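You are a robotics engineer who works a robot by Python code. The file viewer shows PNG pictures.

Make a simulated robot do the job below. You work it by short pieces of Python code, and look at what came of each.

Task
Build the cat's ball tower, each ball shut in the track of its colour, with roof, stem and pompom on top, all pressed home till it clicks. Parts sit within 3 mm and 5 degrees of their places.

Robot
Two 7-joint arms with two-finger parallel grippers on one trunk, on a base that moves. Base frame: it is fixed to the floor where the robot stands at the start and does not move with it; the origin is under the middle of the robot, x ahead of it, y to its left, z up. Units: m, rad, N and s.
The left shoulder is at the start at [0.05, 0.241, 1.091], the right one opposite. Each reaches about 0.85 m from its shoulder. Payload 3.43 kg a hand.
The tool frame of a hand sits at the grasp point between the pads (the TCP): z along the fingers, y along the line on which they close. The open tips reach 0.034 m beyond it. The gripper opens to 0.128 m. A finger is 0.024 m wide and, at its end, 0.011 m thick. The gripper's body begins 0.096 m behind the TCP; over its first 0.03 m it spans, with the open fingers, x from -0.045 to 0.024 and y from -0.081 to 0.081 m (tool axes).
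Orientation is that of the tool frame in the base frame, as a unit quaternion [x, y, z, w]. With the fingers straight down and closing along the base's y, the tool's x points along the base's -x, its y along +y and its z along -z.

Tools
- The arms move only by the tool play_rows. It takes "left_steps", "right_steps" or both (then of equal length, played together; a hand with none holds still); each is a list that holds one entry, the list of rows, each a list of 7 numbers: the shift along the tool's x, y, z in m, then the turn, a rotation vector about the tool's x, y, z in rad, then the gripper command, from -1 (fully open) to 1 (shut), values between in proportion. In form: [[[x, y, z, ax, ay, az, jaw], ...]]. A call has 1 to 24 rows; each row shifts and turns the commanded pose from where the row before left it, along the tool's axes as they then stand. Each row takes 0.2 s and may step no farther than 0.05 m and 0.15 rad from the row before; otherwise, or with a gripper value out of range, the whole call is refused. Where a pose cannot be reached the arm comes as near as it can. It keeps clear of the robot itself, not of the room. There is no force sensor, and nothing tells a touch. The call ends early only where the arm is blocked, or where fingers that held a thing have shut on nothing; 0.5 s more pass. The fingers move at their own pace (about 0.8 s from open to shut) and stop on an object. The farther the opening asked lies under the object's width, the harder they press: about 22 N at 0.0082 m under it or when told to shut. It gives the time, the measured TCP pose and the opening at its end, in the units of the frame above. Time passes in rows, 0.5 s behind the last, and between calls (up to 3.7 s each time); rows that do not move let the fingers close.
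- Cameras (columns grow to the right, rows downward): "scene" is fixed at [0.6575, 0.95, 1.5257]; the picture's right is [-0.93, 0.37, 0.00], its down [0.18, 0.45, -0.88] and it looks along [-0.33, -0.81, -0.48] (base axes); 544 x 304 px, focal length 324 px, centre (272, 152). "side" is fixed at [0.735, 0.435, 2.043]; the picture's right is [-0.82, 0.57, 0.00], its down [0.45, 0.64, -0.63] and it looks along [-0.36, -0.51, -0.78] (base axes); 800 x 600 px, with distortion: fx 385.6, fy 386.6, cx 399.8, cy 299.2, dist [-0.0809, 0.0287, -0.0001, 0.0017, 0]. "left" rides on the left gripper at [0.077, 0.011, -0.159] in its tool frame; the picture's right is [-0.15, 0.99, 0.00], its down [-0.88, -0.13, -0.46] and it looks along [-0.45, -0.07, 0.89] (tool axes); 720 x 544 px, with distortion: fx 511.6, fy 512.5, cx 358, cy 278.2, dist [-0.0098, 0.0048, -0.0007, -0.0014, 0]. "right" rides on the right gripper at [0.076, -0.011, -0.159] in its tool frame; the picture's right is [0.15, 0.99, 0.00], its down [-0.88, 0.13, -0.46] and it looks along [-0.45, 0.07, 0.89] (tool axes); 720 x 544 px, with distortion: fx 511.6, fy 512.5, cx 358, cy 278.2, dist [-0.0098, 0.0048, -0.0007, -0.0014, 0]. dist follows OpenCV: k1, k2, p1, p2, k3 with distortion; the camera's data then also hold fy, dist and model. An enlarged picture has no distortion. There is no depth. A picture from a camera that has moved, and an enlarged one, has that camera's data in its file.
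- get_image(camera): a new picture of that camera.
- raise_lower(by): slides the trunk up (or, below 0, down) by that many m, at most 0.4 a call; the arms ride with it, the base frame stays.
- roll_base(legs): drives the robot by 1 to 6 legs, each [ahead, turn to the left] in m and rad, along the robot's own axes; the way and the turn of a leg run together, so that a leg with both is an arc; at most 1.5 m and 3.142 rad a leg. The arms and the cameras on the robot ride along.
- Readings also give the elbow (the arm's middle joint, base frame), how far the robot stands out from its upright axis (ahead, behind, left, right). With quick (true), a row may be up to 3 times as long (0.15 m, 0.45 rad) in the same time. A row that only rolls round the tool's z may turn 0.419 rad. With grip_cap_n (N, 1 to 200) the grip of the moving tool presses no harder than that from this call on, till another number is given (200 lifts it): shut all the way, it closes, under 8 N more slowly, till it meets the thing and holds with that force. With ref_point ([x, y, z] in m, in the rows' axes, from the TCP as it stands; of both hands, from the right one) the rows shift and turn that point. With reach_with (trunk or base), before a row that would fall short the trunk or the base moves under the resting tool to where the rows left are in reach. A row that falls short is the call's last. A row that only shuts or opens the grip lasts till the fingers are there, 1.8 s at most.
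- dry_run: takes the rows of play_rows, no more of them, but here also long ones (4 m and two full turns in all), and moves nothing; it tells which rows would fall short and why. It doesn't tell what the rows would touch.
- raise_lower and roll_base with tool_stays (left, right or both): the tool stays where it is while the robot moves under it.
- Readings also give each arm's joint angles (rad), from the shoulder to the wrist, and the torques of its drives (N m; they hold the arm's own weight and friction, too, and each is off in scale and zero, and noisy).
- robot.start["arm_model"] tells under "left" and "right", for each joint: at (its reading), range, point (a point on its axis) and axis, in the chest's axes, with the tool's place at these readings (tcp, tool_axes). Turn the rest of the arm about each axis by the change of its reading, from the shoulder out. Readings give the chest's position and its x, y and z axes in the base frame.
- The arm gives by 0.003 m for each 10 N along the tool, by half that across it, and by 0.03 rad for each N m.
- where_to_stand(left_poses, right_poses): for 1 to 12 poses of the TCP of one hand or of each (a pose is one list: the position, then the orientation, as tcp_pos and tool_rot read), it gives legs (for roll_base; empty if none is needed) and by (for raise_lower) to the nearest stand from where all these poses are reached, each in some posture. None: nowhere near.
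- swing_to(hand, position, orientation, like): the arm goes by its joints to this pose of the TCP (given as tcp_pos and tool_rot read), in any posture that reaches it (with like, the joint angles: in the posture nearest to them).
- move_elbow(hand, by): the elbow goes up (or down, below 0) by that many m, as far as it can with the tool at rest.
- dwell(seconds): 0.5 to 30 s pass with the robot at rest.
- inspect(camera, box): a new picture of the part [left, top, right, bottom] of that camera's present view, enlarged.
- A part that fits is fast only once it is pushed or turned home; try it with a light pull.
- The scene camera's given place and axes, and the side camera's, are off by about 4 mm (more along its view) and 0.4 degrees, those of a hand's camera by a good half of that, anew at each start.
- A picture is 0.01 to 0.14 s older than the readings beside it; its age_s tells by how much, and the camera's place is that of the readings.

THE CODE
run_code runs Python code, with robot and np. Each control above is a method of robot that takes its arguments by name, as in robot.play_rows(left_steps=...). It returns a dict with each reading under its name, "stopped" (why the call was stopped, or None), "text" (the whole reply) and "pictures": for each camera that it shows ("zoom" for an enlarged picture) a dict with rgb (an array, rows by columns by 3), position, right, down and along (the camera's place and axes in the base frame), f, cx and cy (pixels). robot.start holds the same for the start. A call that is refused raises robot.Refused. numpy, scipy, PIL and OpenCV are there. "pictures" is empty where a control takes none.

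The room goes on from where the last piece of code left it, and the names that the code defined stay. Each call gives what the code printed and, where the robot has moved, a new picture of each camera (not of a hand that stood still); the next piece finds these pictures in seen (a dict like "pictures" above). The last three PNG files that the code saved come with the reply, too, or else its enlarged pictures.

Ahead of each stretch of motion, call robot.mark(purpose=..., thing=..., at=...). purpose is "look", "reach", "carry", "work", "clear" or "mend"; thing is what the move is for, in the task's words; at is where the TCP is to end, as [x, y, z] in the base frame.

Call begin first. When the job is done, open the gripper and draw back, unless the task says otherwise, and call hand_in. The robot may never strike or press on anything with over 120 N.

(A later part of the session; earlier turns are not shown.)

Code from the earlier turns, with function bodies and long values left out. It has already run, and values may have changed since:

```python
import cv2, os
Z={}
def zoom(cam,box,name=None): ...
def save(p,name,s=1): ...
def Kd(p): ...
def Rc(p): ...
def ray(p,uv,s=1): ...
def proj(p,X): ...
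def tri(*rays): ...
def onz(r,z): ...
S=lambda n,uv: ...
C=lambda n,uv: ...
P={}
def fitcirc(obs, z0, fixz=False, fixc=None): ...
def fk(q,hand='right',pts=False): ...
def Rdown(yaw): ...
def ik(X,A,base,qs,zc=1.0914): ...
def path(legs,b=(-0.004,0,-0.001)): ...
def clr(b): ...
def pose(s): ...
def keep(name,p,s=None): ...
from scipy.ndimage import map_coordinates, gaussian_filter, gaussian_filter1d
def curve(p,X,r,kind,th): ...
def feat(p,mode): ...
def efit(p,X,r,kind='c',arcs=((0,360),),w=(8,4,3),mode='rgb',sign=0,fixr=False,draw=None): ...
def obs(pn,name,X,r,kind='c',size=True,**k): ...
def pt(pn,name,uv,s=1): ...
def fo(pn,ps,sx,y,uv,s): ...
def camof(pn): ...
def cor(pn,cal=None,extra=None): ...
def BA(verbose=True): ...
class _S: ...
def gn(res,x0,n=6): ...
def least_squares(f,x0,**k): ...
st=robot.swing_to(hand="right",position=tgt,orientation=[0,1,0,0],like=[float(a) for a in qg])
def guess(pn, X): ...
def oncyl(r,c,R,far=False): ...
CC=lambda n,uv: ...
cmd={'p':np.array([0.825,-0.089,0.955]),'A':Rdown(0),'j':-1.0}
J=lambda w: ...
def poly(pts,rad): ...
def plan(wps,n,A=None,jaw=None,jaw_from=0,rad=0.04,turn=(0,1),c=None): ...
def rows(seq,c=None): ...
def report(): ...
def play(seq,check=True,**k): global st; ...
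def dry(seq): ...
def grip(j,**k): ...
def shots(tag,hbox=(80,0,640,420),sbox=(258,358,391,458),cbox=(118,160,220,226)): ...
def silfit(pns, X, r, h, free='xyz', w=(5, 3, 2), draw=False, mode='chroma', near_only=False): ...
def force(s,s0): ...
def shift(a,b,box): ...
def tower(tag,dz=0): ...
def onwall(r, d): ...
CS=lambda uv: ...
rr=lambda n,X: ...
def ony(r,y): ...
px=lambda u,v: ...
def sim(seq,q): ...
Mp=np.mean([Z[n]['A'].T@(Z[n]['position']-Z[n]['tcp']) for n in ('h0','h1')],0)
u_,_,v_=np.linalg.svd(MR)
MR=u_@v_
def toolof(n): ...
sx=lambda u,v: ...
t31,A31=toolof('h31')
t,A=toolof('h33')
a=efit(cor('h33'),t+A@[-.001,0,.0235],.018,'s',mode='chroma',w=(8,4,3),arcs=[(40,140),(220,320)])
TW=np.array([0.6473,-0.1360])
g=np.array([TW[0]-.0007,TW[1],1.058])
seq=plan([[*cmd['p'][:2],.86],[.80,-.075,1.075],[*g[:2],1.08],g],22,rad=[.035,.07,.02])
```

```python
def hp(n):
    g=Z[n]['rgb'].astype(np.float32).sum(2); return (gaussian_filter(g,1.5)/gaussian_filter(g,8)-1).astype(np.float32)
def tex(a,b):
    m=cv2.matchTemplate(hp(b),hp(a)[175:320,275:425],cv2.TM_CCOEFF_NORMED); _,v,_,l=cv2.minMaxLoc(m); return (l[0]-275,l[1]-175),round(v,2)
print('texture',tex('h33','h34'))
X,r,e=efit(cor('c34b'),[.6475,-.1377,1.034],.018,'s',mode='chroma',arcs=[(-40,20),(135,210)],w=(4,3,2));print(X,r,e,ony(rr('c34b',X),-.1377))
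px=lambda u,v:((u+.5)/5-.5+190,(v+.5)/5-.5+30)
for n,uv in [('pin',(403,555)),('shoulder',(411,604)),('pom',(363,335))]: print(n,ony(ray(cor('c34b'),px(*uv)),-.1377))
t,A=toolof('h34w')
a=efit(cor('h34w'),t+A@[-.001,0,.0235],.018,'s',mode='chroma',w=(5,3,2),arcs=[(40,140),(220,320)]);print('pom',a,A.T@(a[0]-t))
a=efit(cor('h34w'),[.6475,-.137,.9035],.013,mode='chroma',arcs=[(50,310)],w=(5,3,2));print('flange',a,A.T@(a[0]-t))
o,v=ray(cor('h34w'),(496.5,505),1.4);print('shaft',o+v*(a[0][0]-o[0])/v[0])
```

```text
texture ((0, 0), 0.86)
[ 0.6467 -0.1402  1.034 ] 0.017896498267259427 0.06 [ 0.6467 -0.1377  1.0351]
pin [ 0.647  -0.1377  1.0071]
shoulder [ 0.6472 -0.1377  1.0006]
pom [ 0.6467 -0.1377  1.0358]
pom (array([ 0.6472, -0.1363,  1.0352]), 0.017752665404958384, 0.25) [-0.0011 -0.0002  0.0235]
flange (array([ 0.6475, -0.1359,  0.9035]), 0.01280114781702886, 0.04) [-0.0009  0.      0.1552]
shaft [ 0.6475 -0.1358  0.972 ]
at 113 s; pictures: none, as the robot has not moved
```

```python
s0=st
g=cmd['p']+[0.0004,0.0003,-0.012]
robot.mark(purpose="work",thing="pompom",at=[g[0],g[1],1.0395])
play(plan([[g[0],g[1],cmd['p'][2]-.003],g],7,rad=.001)); f=force(st,s0); print('force',f)
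if st['right_tcp_pos'][2]-cmd['p'][2]<0.003 and f[2]>-4:
    play(plan([cmd['p']+[0,0,-.0135]],7)); print('force',force(st,s0))
def pomlook(tag):
    keep('h'+tag+'p',zoom('right',[250,150,470,320]));keep('c'+tag+'p',zoom('scene',(114,120,205,171)))
    print('texture',tex('h34','h'+tag+'p'))
    X,r,e=efit(cor('c'+tag+'p'),[.6472,-.1377,st['right_tcp_pos'][2]-.0235],.018,'s',mode='chroma',arcs=[(-40,20),(135,210)],w=(4,3,2));print('pom',r,e,ony(rr('c'+tag+'p',X),-.1377))
pomlook('35')
save(np.hstack([Z['c34b']['rgb'][30:200,190:350],Z['c35p']['rgb'][30:200,190:350]]),'b.png',3.5)
```

```text
t 114.3 tcp [ 0.6463 -0.1358  1.0472] off cmd mm [-0.7 -0.1  1.2] rot off [-0.002 -0.002 -0.002] grip 0.0344 stopped: None
   q [2.229, 1.016, -1.726, 1.946, -1.098, 1.82, -1.571] tau [7.9, -3.58, 3.28, -3.58, 0.02, -0.12, -0.07] chest z 1.0913 elbow [0.6271, -0.4215, 1.1992]
force [-0.9  1.2 -0.5]
t 115.9 tcp [ 0.6459 -0.1354  1.0397] off cmd mm [-1.1  0.3  7.2] rot off [-0.002 -0.008 -0.002] grip 0.0344 stopped: None
   q [2.213, 1.023, -1.726, 1.963, -1.114, 1.808, -1.566] tau [3.22, -3.1, -0.1, -0.42, 0.26, -0.55, 0.0] chest z 1.0928 elbow [0.6301, -0.4241, 1.1949]
force [ -3.8   1.1 -14.7]
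texture ((0, 0), 0.92)
pom 0.017891251457700482 0.24 [ 0.6468 -0.1377  1.016 ]
at 116 s; pictures: scene, right, side, b.png
```

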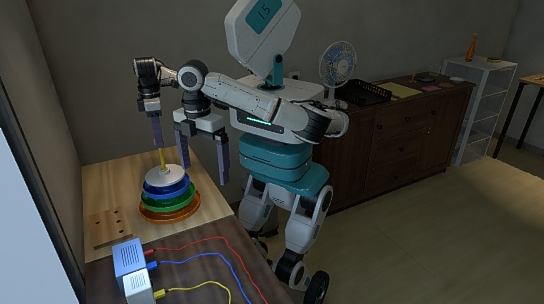

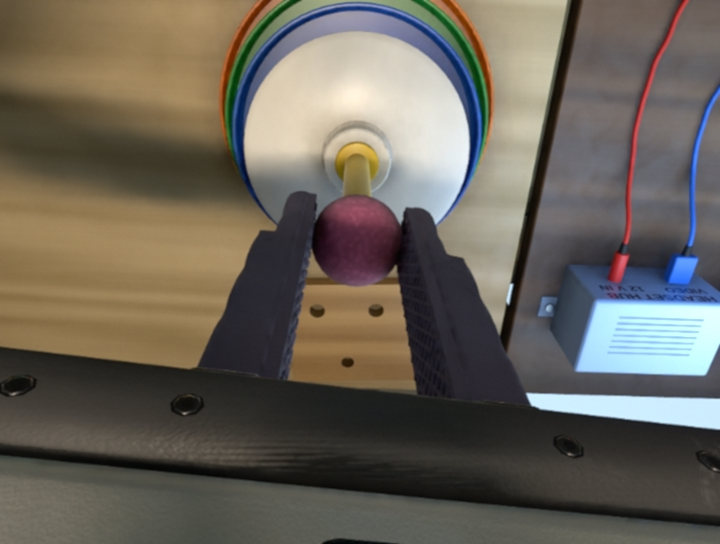

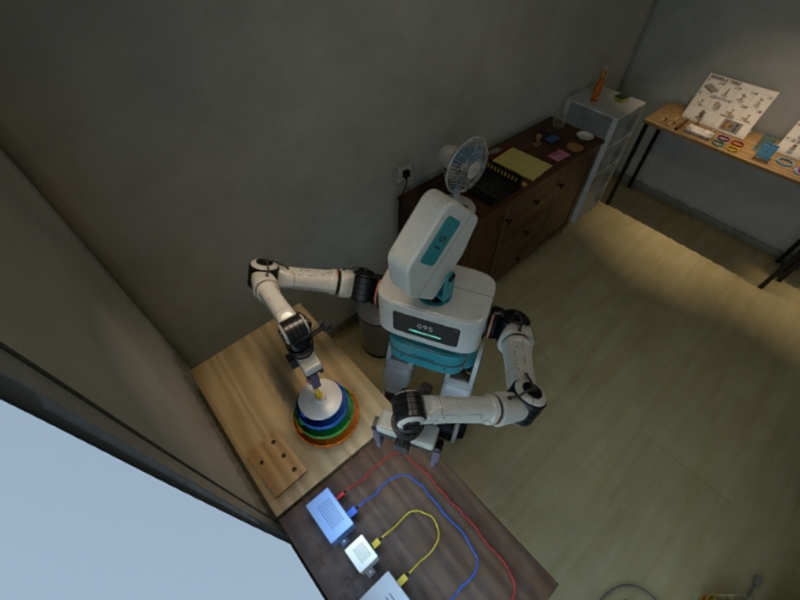

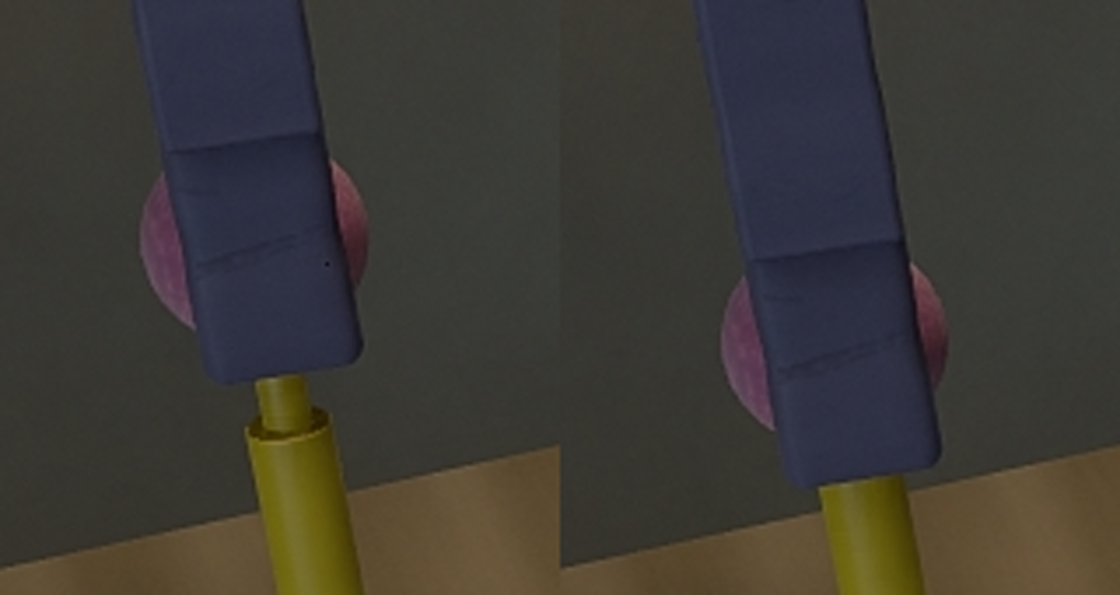

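```python
g=np.r_[cmd['p'][:2],1.0447]
robot.mark(purpose="work",thing="pompom",at=g.tolist())
play(plan([g],5)); print('force',force(st,s0))
shots('36',hbox=(220,160,500,400),cbox=(112,150,222,226)); tower('36',.002); pomlook('36')
save(np.hstack([Z['c35p']['rgb'][30:304,150:400],Z['c36p']['rgb'][30:304,150:400]]),'b.png',2)
```

```text
t 117.3 tcp [ 0.6474 -0.1357  1.0443] off cmd mm [ 0.4  0.  -0.4] rot off [ 0.    -0.002  0.   ] grip 0.0344 stopped: None
   q [2.218, 1.019, -1.716, 1.95, -1.101, 1.822, -1.569] tau [8.38, -3.86, 3.22, -4.24, 0.09, 0.0, 0.0] chest z 1.0925 elbow [0.6275, -0.4192, 1.1993]
force [-0.1  1.5  0.5]
roof [ 0.6477 -0.1372  0.8735] rise mm 0.1 392 0.19
blue [ 0.6478 -0.1379  0.8286] rise mm 0.1 200 0.12
green [ 0.6477 -0.1376  0.7844] rise mm 0.0 194 0.1
orange [ 0.6477 -0.1368  0.7397] rise mm 0.1 204 0.13
texture ((0, 0), 0.96)
pom 0.017915515060473085 0.25 [ 0.6474 -0.1377  1.0212]
at 117 s; pictures: scene, right, side, b.png
```

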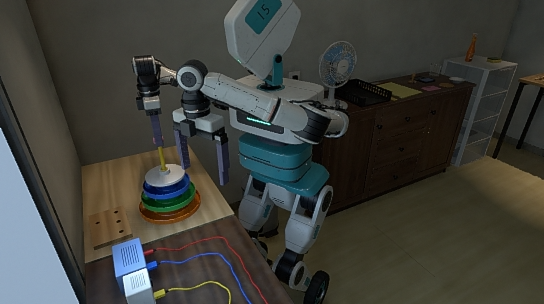

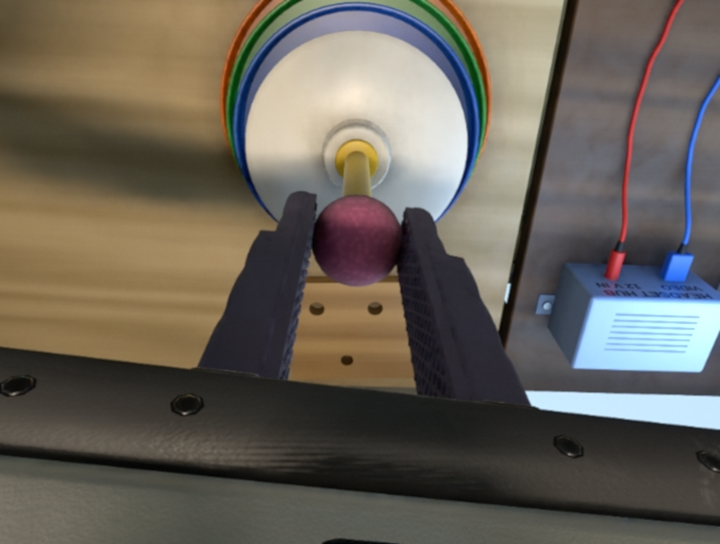

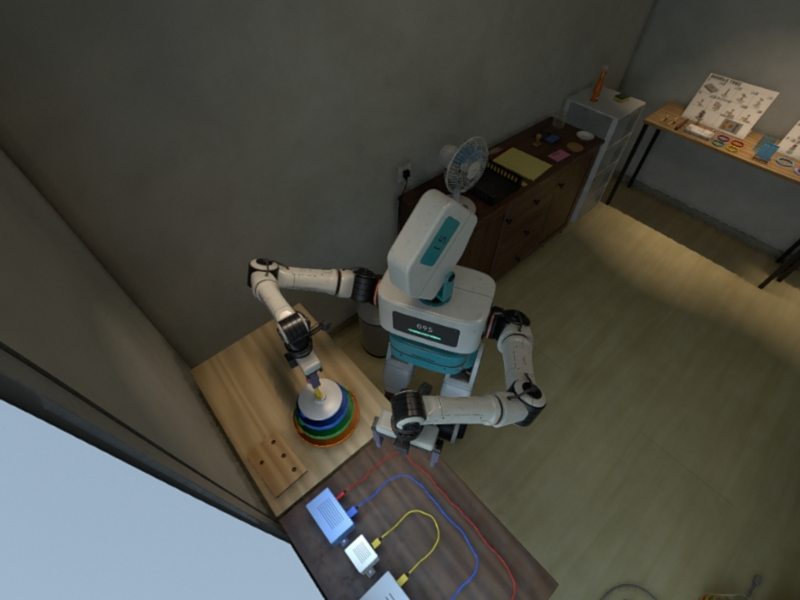

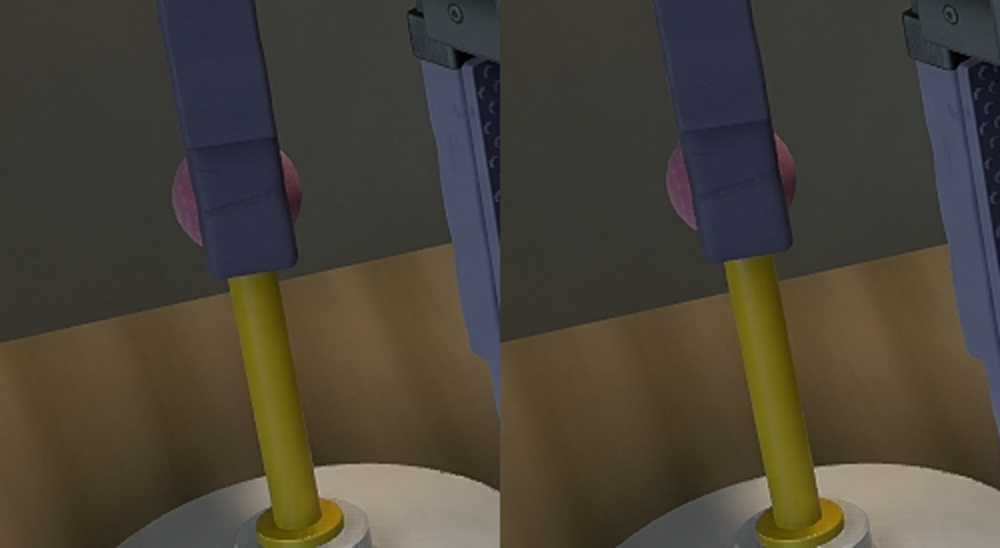

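```python
xy=cmd['p'][:2]+[0.0001,-0.0002]
robot.mark(purpose="work",thing="pompom",at=[xy[0],xy[1],1.0395])
play(plan([np.r_[xy,1.062]],6)); s0=st; pomlook('37')
keep('h37w',zoom('right',[190,0,530,290])); t,A=toolof('h37w')
a=efit(cor('h37w'),t+A@[-.001,0,.0235],.018,'s',mode='chroma',w=(5,3,2),arcs=[(40,140),(220,320)])
b=efit(cor('h37w'),[.6475,-.137,.9035],.013,mode='chroma',arcs=[(50,310)],w=(5,3,2)); dxy=(b[0]-a[0])[:2];print('stem - pom',dxy)
if np.linalg.norm(dxy)<0.0012:
    xy=xy+0.6*dxy
    play(plan([np.r_[xy,1.057],np.r_[xy,1.0283]],13,rad=.001)); print('force',force(st,s0)); pomlook('38')
    keep('h38w',zoom('right',[190,0,530,290]))
    save(np.hstack([Z['c35p']['rgb'][30:200,190:350],Z['c38p']['rgb'][30:200,190:350]]),'b.png',3.5)
```

```text
t 118.8 tcp [ 0.6462 -0.1351  1.0628] off cmd mm [-0.9  0.8  0.8] rot off [ 0.    -0.002  0.   ] grip 0.0344 stopped: None
   q [2.239, 1.002, -1.695, 1.915, -1.077, 1.859, -1.573] tau [8.2, -3.82, 3.19, -4.23, 0.03, -0.03, -0.06] chest z 1.0925 elbow [0.6291, -0.4222, 1.2018]
texture ((0, 1), 0.97)
pom 0.01784014587980548 0.01 [ 0.6471 -0.1377  1.0385]
stem - pom [-0.0006 -0.0001]
t 121.5 tcp [ 0.6477 -0.1353  1.0384] off cmd mm [ 0.9  0.7 10.1] rot off [ 0.006 -0.012 -0.004] grip 0.0344 stopped: None
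   q [2.194, 1.03, -1.7, 1.969, -1.122, 1.812, -1.559] tau [1.17, -2.96, -1.41, 0.69, 0.36, -0.44, -0.07] chest z 1.0924 elbow [0.6305, -0.4245, 1.1939]
force [ -5.   -0.9 -20.4]
texture ((2, 2), 0.84)
pom 0.01794231762795937 0.12 [ 0.6466 -0.1377  1.0157]
at 122 s; pictures: scene, right, side, b.png
```

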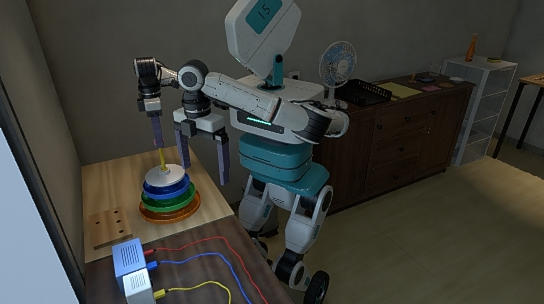

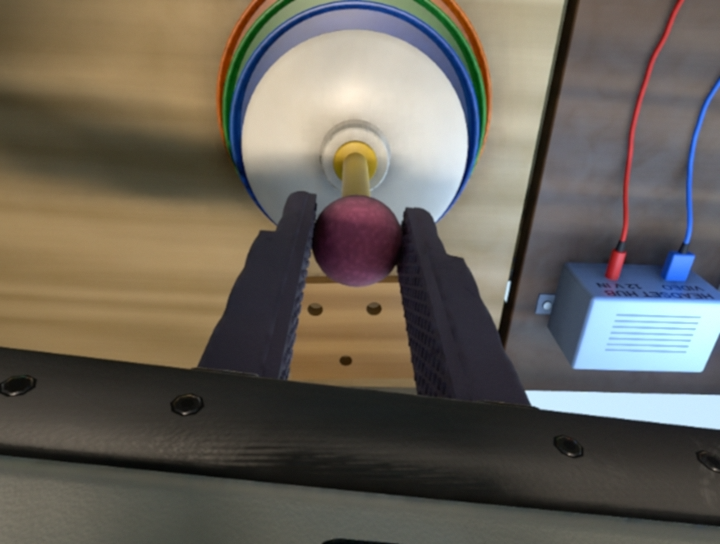

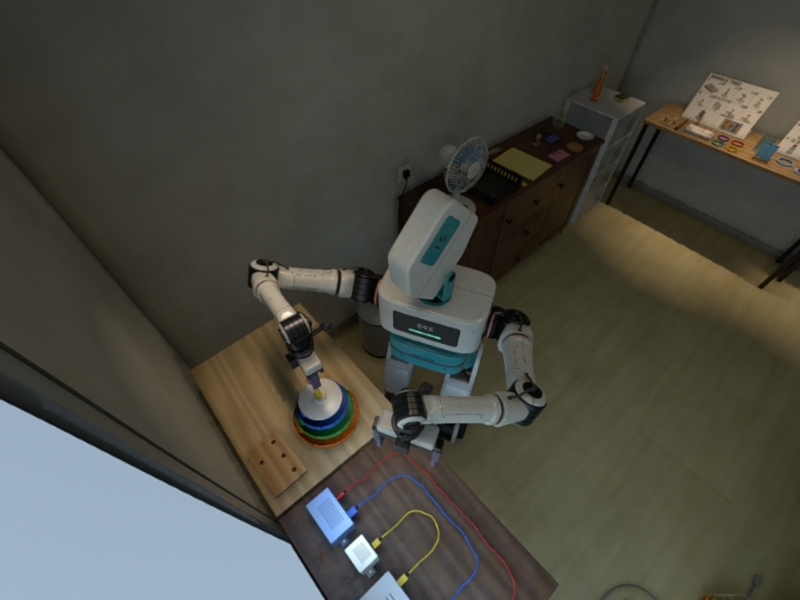

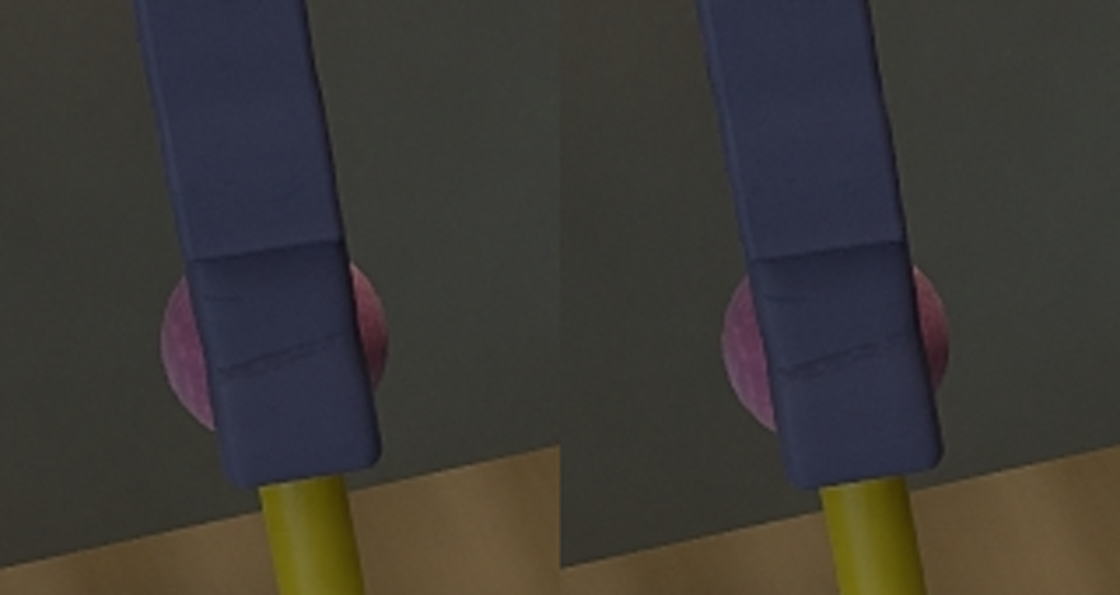

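```python
robot.mark(purpose="work",thing="pompom",at=[xy[0],xy[1],1.040])
play(plan([np.r_[xy,1.0388]],7)); print('force',force(st,s0)); pomlook('39')
def slip(tag):
    t,A=toolof('h'+tag+'p'); a=efit(cor('h'+tag+'p'),t+A@[-.001,0,.0235],.018,'s',mode='chroma',w=(6,3,2),arcs=[(40,140),(220,320)]);print('in tool',A.T@(a[0]-t),a[1])
slip('37');slip('38');slip('39')
r=robot.get_image(camera='scene');print(r.keys())
save(np.hstack([Z['c38p']['rgb'][30:200,190:350],Z['c39p']['rgb'][30:200,190:350]]),'b.png',2)
```

```text
t 123.0 tcp [ 0.6482 -0.1354  1.0384] off cmd mm [ 1.4  0.6 -0.4] rot off [ 0.004 -0.004 -0.002] grip 0.0344 stopped: None
   q [2.218, 1.026, -1.728, 1.965, -1.11, 1.805, -1.566] tau [7.24, -3.72, 2.91, -4.08, 0.2, 0.17, -0.14] chest z 1.0904 elbow [0.6299, -0.4267, 1.1978]
force [-0.3 -0.3 -2. ]
texture ((2, 2), 0.9)
pom 0.017878646860547118 0.24 [ 0.6469 -0.1377  1.0159]
in tool [-0.0012 -0.0001  0.0235] 0.017811105063947286
in tool [-0.0013 -0.0001  0.0235] 0.017832429393730857
in tool [-0.0013 -0.0001  0.0235] 0.017838130078951703
dict_keys(['stopped', 'text', 'taken', 'pictures'])
at 123 s; pictures: scene, side, b.png
```

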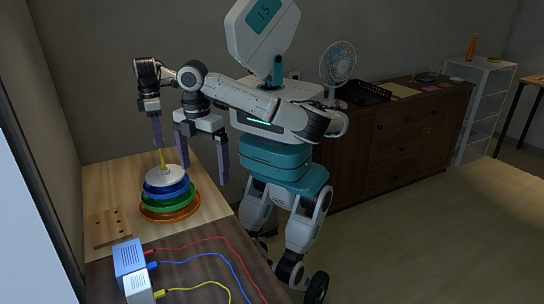

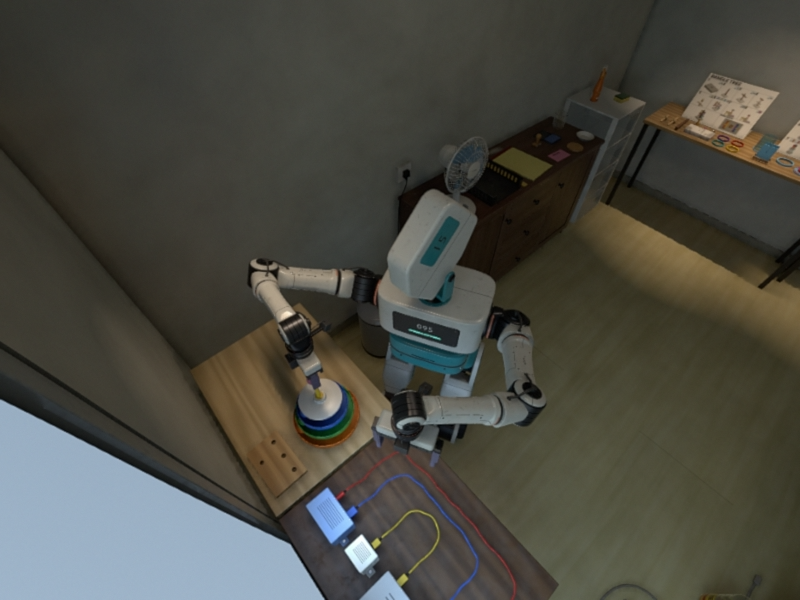

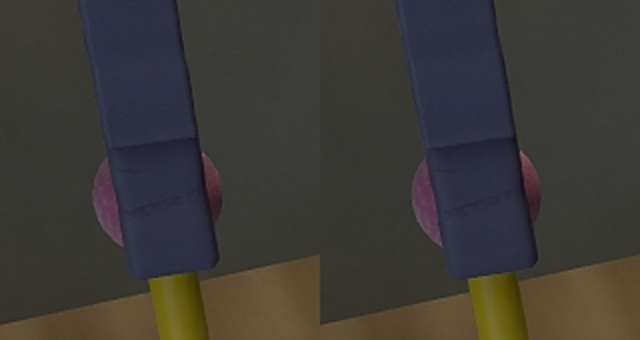

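```python
play(plan([np.r_[xy,1.0406]],3)); print('force',force(st,s0)); pomlook('40'); slip('40')
print('finger px shift',shift('c39p','c40p',(240,95,300,160)))
save(np.hstack([Z['c39p']['rgb'][30:200,190:350],Z['c40p']['rgb'][30:200,190:350]]),'b.png',2)
```

```text
t 123.8 tcp [ 0.647  -0.1357  1.0387] off cmd mm [ 0.2  0.3 -1.9] rot off [ 0.004 -0.002 -0.002] grip 0.0344 stopped: None
   q [2.218, 1.025, -1.728, 1.963, -1.108, 1.806, -1.567] tau [9.16, -4.12, 4.47, -5.07, 0.07, 0.16, -0.07] chest z 1.0905 elbow [0.6304, -0.4232, 1.1964]
force [0.3 0.5 3.8]
texture ((2, 2), 0.93)
pom 0.017928582144798172 0.03 [ 0.6471 -0.1377  1.0159]
in tool [-0.0013 -0.0001  0.0235] 0.017838976085961675
finger px shift (array([-0.35,  0.09]), 0.993)
at 124 s; pictures: scene, side, b.png
```

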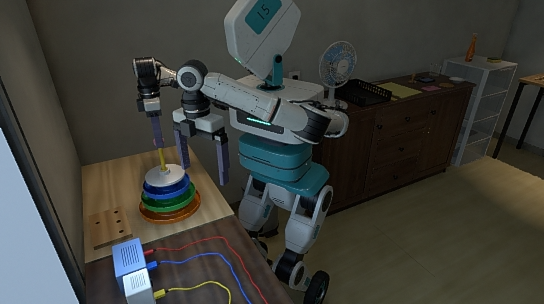

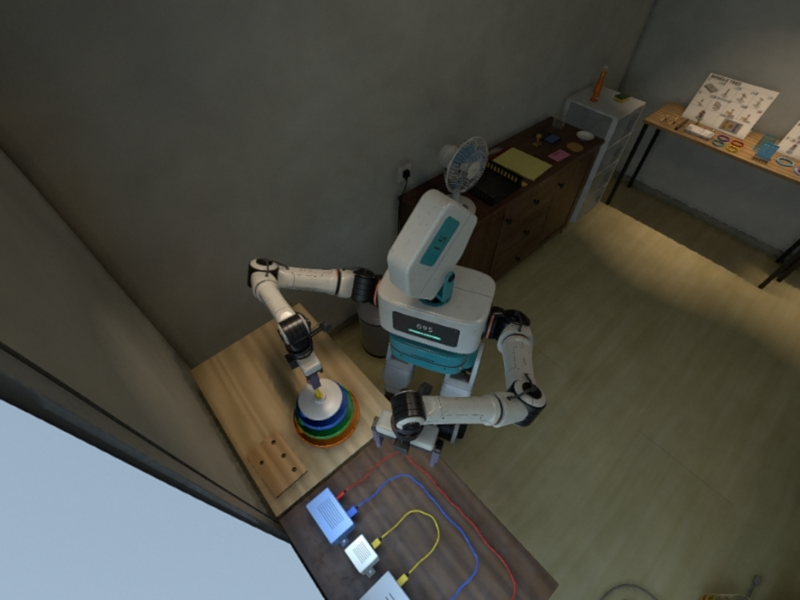

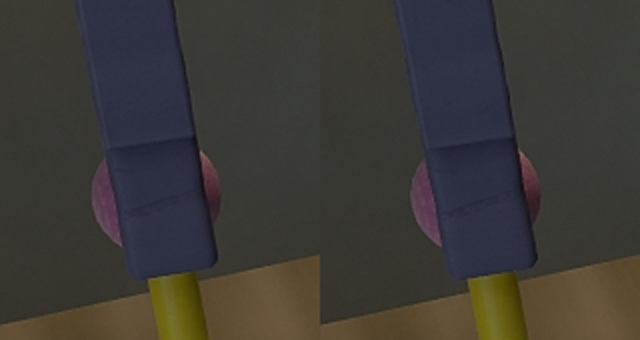

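```python
robot.mark(purpose="work",thing="pompom",at=[xy[0],xy[1],1.0435])
play(plan([np.r_[xy,1.0438]],5)); print('force',force(st,s0)); pomlook('41')
shots('41',hbox=(220,160,500,400),cbox=(112,150,222,226)); tower('41',.001)
save(np.hstack([Z['c40p']['rgb'][30:304,150:400],Z['c41p']['rgb'][30:304,150:400]]),'b.png',2)
```

```text
t 124.9 tcp [ 0.647  -0.1356  1.0438] off cmd mm [0.2 0.4 0. ] rot off [-0.008  0.002 -0.002] grip 0.0344 stopped: None
   q [2.222, 1.012, -1.724, 1.946, -1.098, 1.824, -1.569] tau [8.21, -3.92, 3.65, -4.29, -0.19, -0.33, -0.06] chest z 1.0906 elbow [0.6312, -0.4224, 1.199]
force [0.4 1.2 0.3]
texture ((1, 2), 0.94)
pom 0.017942652995342943 0.22 [ 0.6469 -0.1377  1.0211]
roof [ 0.6473 -0.1383  0.8735] rise mm 0.1 391 0.19
blue [ 0.6473 -0.139   0.8286] rise mm 0.1 202 0.12
green [ 0.6472 -0.1387  0.7843] rise mm -0.1 192 0.1
orange [ 0.6473 -0.1379  0.7397] rise mm 0.1 203 0.11
at 125 s; pictures: scene, right, side, b.png
```

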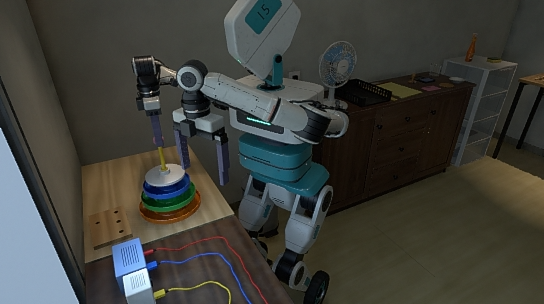

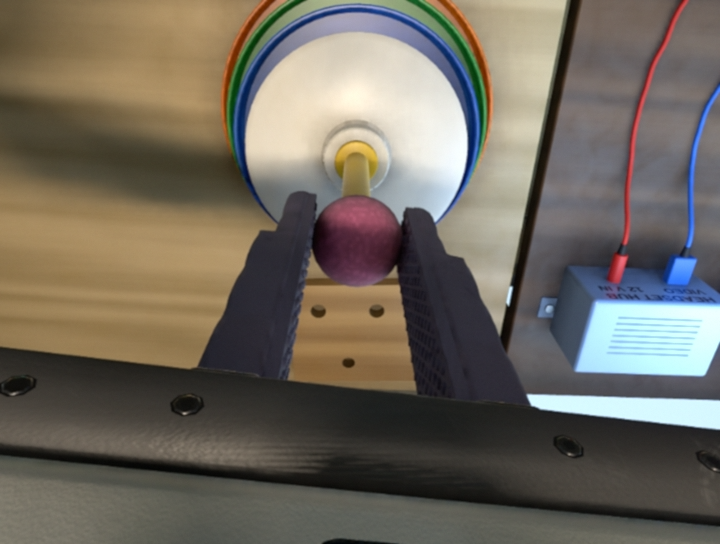

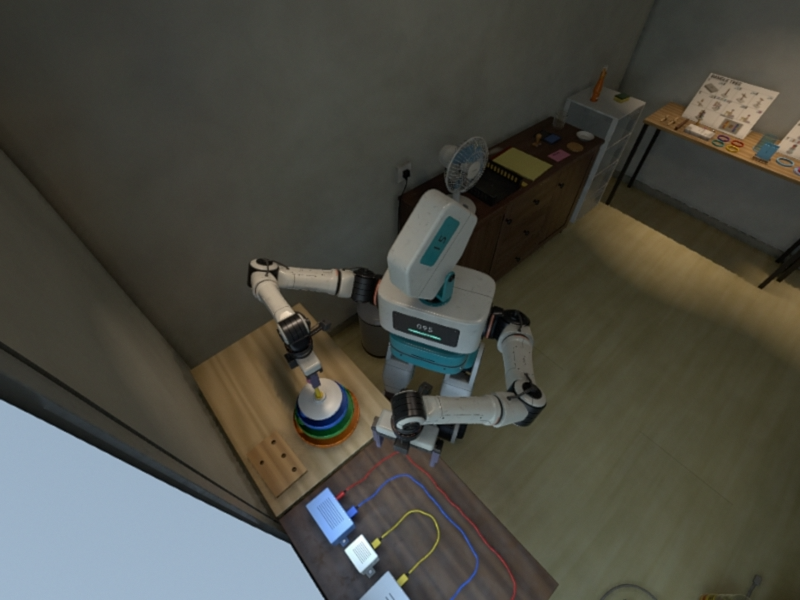

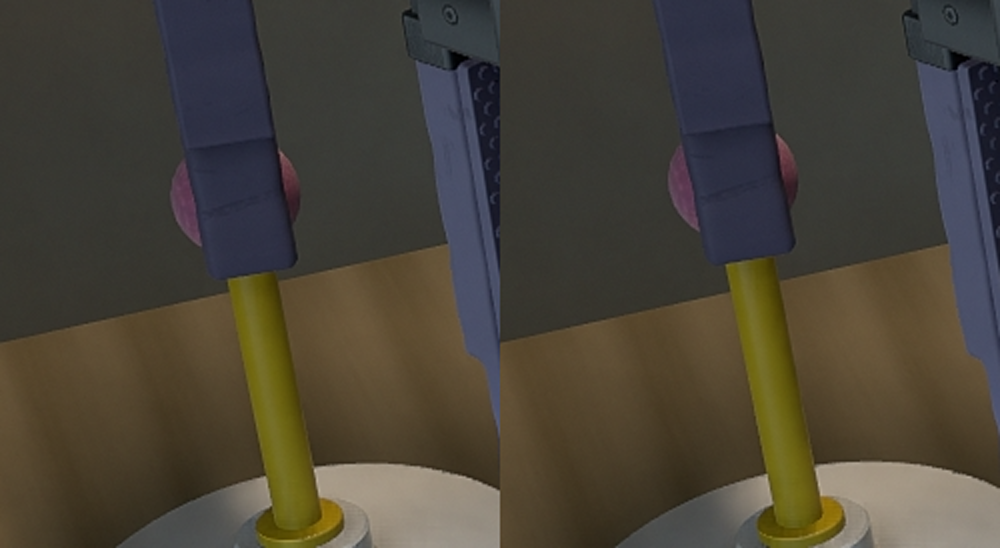

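```python
robot.mark(purpose="work",thing="pompom",at=[xy[0],xy[1],1.0395])
play(plan([np.r_[xy,1.062]],6)); s0=st; pomlook('42')
keep('h42w',zoom('right',[190,0,530,290])); t,A=toolof('h42w')
a=efit(cor('h42w'),t+A@[-.001,0,.0235],.018,'s',mode='chroma',w=(5,3,2),arcs=[(40,140),(220,320)])
b=efit(cor('h42w'),[.6472,-.137,.9035],.013,mode='chroma',arcs=[(50,310)],w=(5,3,2)); dxy=(b[0]-a[0])[:2];print('stem - pom',dxy)
def pomz():
    keep('cT',zoom('scene',(114,120,205,171)))
    X,r,e=efit(cor('cT'),[.647,-.1387,st['right_tcp_pos'][2]-.0235],.018,'s',mode='chroma',arcs=[(-40,20),(135,210)],w=(4,3,2)); return ony(rr('cT',X),-.1387)
if np.linalg.norm(dxy)<0.0016:
    xy=xy+0.6*dxy
    play(plan([np.r_[xy,1.057],np.r_[xy,1.0415]],9,rad=.001)); print('>> force',force(st,s0),'pom',pomz(),'cmd',cmd['p'][2])
    for z in (1.0395,1.038,1.036):
        play(plan([np.r_[xy,z]],2)); print('>> force',force(st,s0),'pom',pomz(),'cmd',z)
    play(plan([np.r_[xy,1.0295]],4)); print('>> force',force(st,s0),'pom',pomz())
save(Z['cT']['rgb'][30:200,190:350],'b.png',2)
```

```text
t 126.4 tcp [ 0.6459 -0.1354  1.0629] off cmd mm [-0.9  0.6  0.9] rot off [-0.006 -0.002  0.   ] grip 0.0344 stopped: None
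   q [2.243, 0.995, -1.7, 1.908, -1.073, 1.862, -1.574] tau [8.03, -3.86, 3.06, -4.14, 0.01, -0.01, -0.06] chest z 1.0906 elbow [0.6284, -0.4196, 1.2072]
texture ((1, 2), 0.94)
pom 0.017900492061821895 0.25 [ 0.6468 -0.1377  1.0391]
stem - pom [-0.0008 -0.0017]
Traceback (most recent call last):
  File "code62", line 16, in <module>
    save(Z['cT']['rgb'][30:200,190:350],'b.png',2)
         ~^^^^^^
KeyError: 'cT'
at 126 s; pictures: scene, right, side, 231_zoom.png, 232_zoom.png, 233_zoom.png
```

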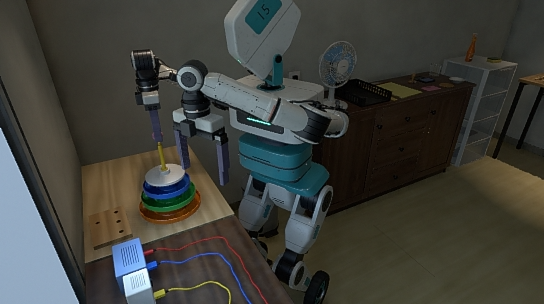

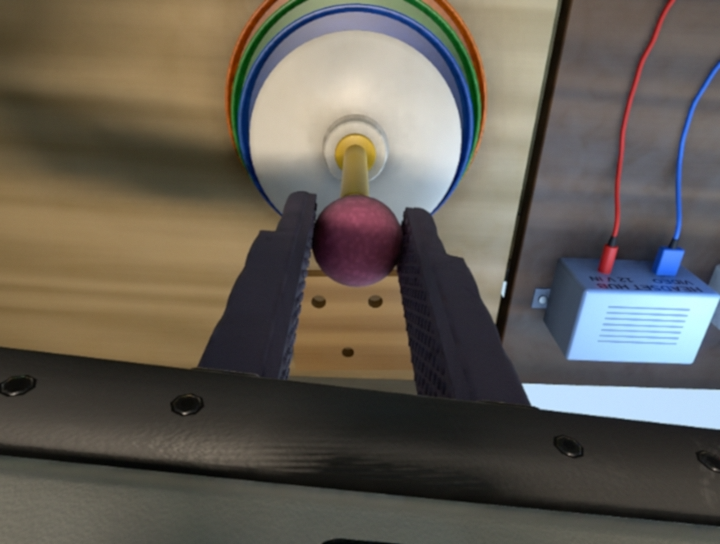

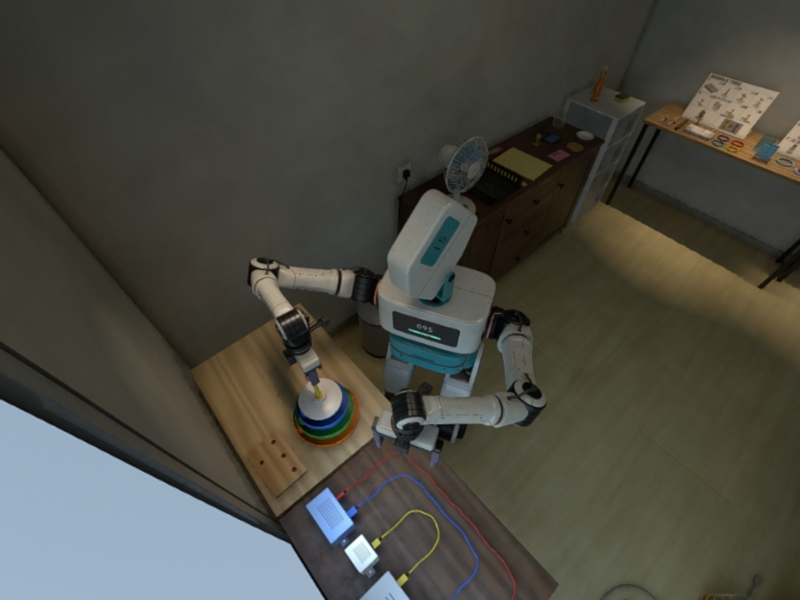

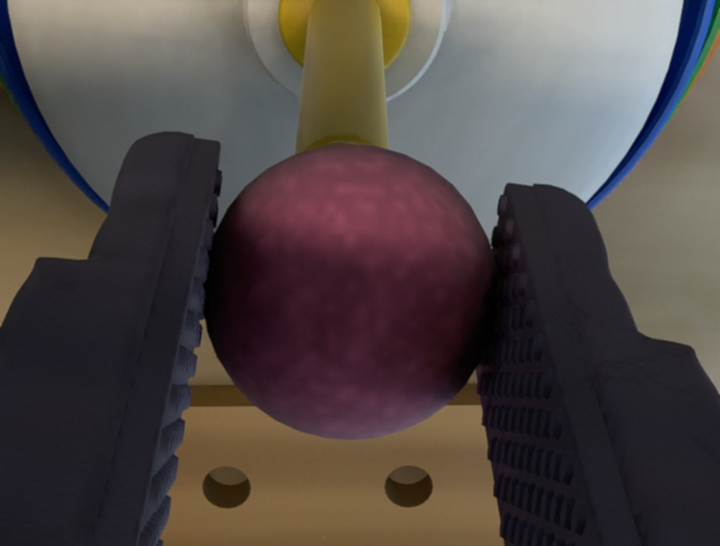

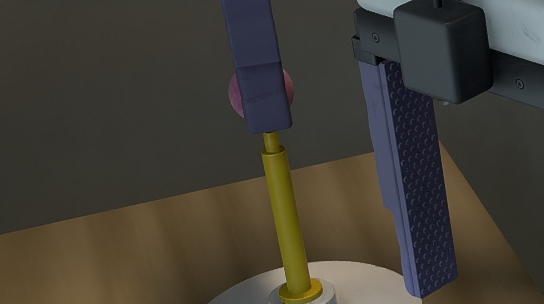

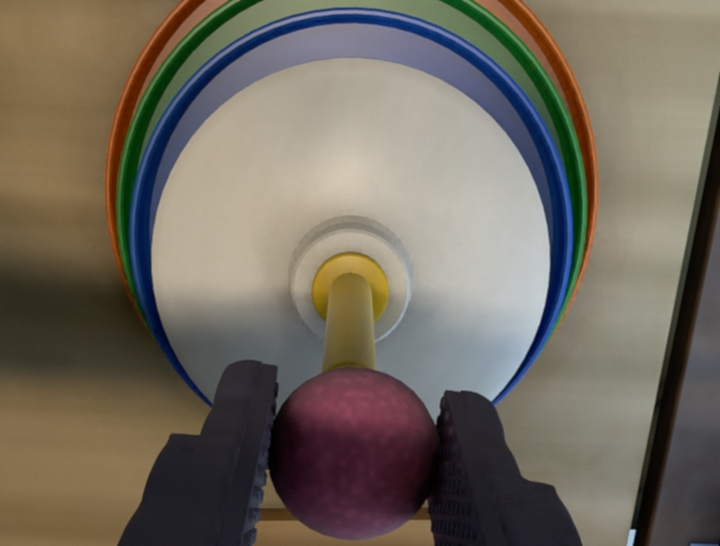

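```python
xy=xy+[-0.0003,-0.0012]
robot.mark(purpose="work",thing="pompom",at=[xy[0],xy[1],1.0395])
play(plan([np.r_[xy,1.057],np.r_[xy,1.0415]],9,rad=.001)); print('>> force',force(st,s0),'pom',pomz(),'cmd',cmd['p'][2])
for z in (1.0395,1.038,1.036):
    play(plan([np.r_[xy,z]],2)); print('>> force',force(st,s0),'pom',pomz(),'cmd',z)
play(plan([np.r_[xy,1.029]],4)); print('>> force',force(st,s0),'pom',pomz())
save(Z['cT']['rgb'][30:200,190:350],'b.png',2)
```

```text
t 128.6 tcp [ 0.6455 -0.1377  1.0414] off cmd mm [-1.  -0.5 -0.1] rot off [ 0.004 -0.002 -0.002] grip 0.0344 stopped: None
   q [2.21, 1.03, -1.709, 1.963, -1.108, 1.819, -1.566] tau [7.34, -3.93, 3.11, -4.12, 0.02, 0.01, -0.07] chest z 1.0906 elbow [0.6304, -0.4265, 1.1929]
>> force [ 0.   0.5 -1.3] pom [ 0.6465 -0.1387  1.0188] cmd 1.0415
t 129.2 tcp [ 0.6469 -0.137   1.0402] off cmd mm [0.4 0.2 0.7] rot off [ 0.004 -0.002  0.   ] grip 0.0344 stopped: None
   q [2.206, 1.03, -1.709, 1.965, -1.11, 1.817, -1.566] tau [7.33, -2.8, 3.05, -3.53, -0.04, -0.07, -0.01] chest z 1.0906 elbow [0.6304, -0.4265, 1.1929]
>> force [-0.1 -1.6 -1.2] pom [ 0.6465 -0.1387  1.0172] cmd 1.0395
t 129.7 tcp [ 0.6457 -0.1375  1.0399] off cmd mm [-0.8 -0.3  1.9] rot off [ 0.006 -0.002 -0.002] grip 0.0344 stopped: None
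   q [2.204, 1.033, -1.709, 1.969, -1.114, 1.813, -1.564] tau [6.9, -2.95, 2.67, -2.85, -0.02, -0.06, -0.06] chest z 1.0906 elbow [0.6278, -0.4247, 1.1933]
>> force [-1.2 -1.7 -2.7] pom [ 0.6465 -0.1387  1.016 ] cmd 1.038
t 130.1 tcp [ 0.6455 -0.1375  1.0399] off cmd mm [-1.  -0.3  3.9] rot off [ 0.006 -0.002 -0.002] grip 0.0344 stopped: None
   q [2.203, 1.033, -1.709, 1.969, -1.114, 1.813, -1.564] tau [5.12, -3.06, 1.75, -1.88, -0.01, -0.17, 0.01] chest z 1.0907 elbow [0.6278, -0.4247, 1.1933]
>> force [-2.2 -1.  -7.6] pom [ 0.6464 -0.1387  1.0159] cmd 1.036
t 131.1 tcp [ 0.6452 -0.1372  1.0398] off cmd mm [-1.3 -0.  10.8] rot off [ 0.004 -0.01  -0.002] grip 0.0347 stopped: None
   q [2.199, 1.033, -1.705, 1.972, -1.121, 1.81, -1.562] tau [0.49, -3.07, -1.36, 0.78, 0.21, -0.58, -0.01] chest z 1.0925 elbow [0.63, -0.4282, 1.1928]
>> force [ -4.6   0.1 -21.4] pom [ 0.6462 -0.1387  1.0158]
at 131 s; pictures: scene, right, side, b.png
```

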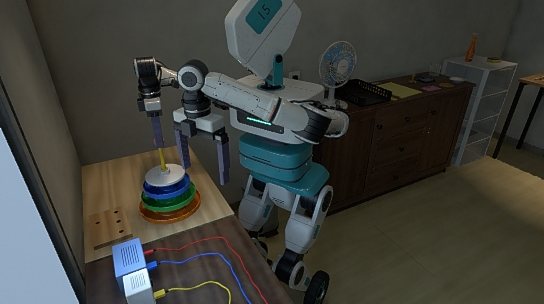

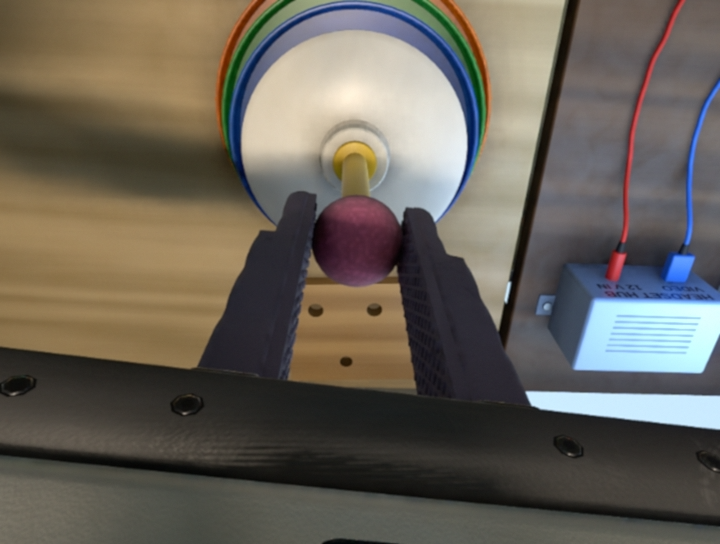

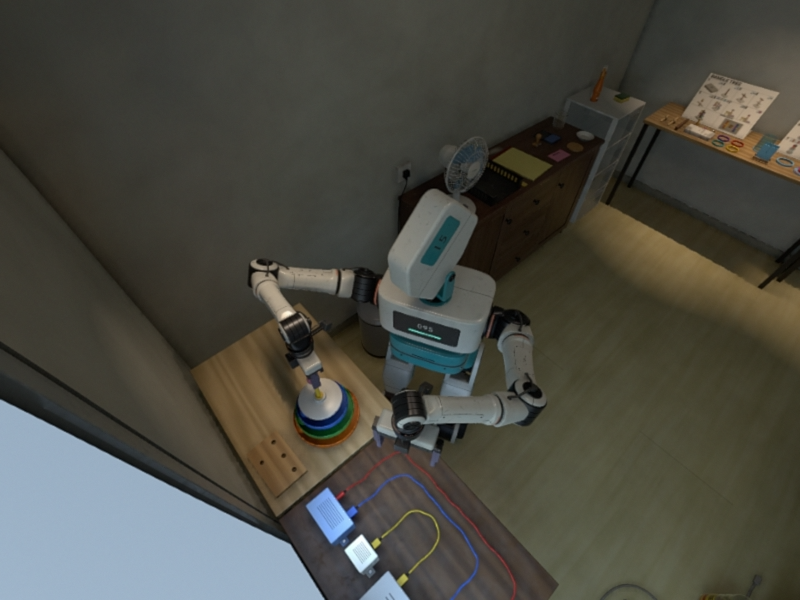

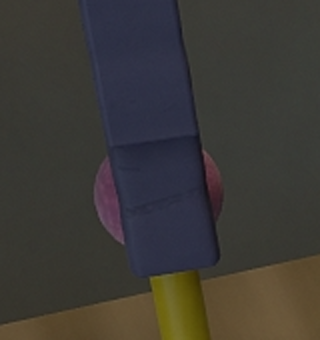

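```python
robot.mark(purpose="work",thing="pompom",at=[xy[0],xy[1],1.040])
seq=plan([np.r_[xy,1.0385]],6); seq+=plan([np.r_[xy,1.0404]],3,c=seq[-1])
play(seq); print('>> force',force(st,s0),'pom',pomz()); pomlook('43'); slip('43')
save(Z['cT']['rgb'][30:200,190:350],'b.png',2)
```

```text
t 133.0 tcp [ 0.6459 -0.1371  1.0399] off cmd mm [-0.6  0.1 -0.5] rot off [0.002 0.002 0.   ] grip 0.0347 stopped: None
   q [2.197, 1.03, -1.702, 1.965, -1.114, 1.817, -1.562] tau [8.06, -2.94, 3.85, -4.07, -0.02, 0.0, -0.09] chest z 1.0912 elbow [0.629, -0.4243, 1.1931]
>> force [ 0.1 -1.4  1.4] pom [ 0.6467 -0.1387  1.0159]
texture ((2, 2), 0.94)
pom 0.01789010179418857 0.22 [ 0.6467 -0.1377  1.0164]
in tool [-0.0014 -0.0001  0.0235] 0.017858634389718183
at 133 s; pictures: scene, side, b.png
```

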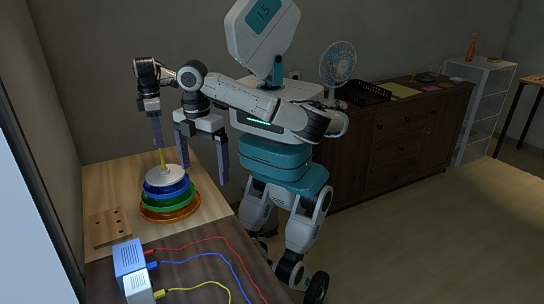

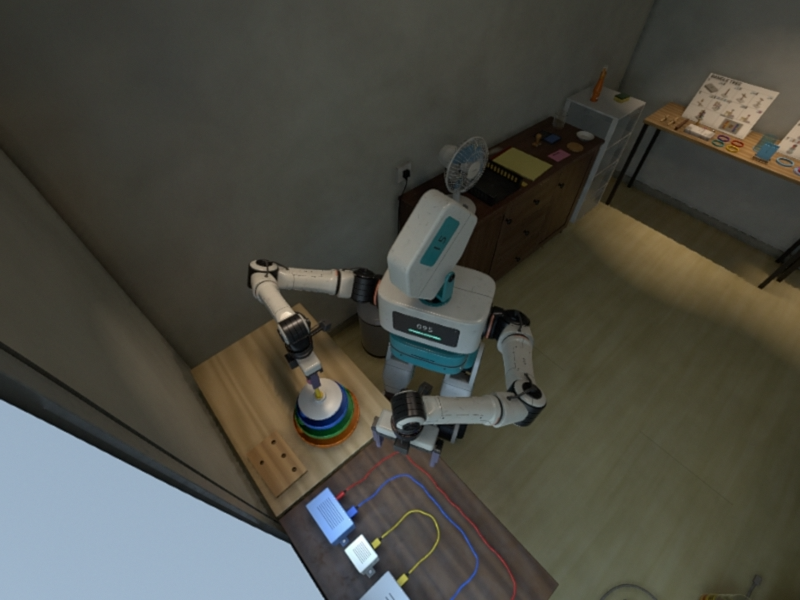

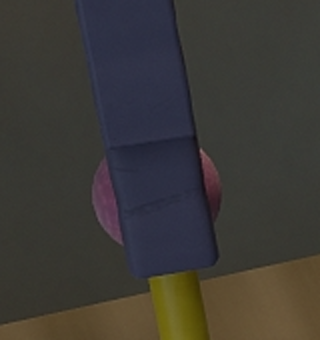

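```python
play(plan([np.r_[xy,1.0411]],3)); print('>> force',force(st,s0),'pom',pomz()); pomlook('44'); slip('44')
print('finger px shift',shift('c43p','c44p',(240,95,300,160)))
save(Z['cT']['rgb'][30:200,190:350],'b.png',2)
```

```text
t 133.7 tcp [ 0.6455 -0.1368  1.0393] off cmd mm [-1.   0.4 -1.8] rot off [0.002 0.002 0.   ] grip 0.0347 stopped: None
   q [2.197, 1.03, -1.7, 1.963, -1.112, 1.819, -1.564] tau [9.22, -3.85, 4.2, -4.66, -0.03, 0.13, -0.01] chest z 1.0912 elbow [0.6312, -0.427, 1.1922]
>> force [ 0.1 -0.3  4. ] pom [ 0.647  -0.1387  1.0163]
texture ((2, 2), 0.93)
pom 0.017907453663805334 0.24 [ 0.647  -0.1377  1.0166]
in tool [-0.0013 -0.0001  0.0235] 0.017853408066001913
finger px shift (array([-0.68, -0.4 ]), 0.994)
at 134 s; pictures: scene, side, b.png
```

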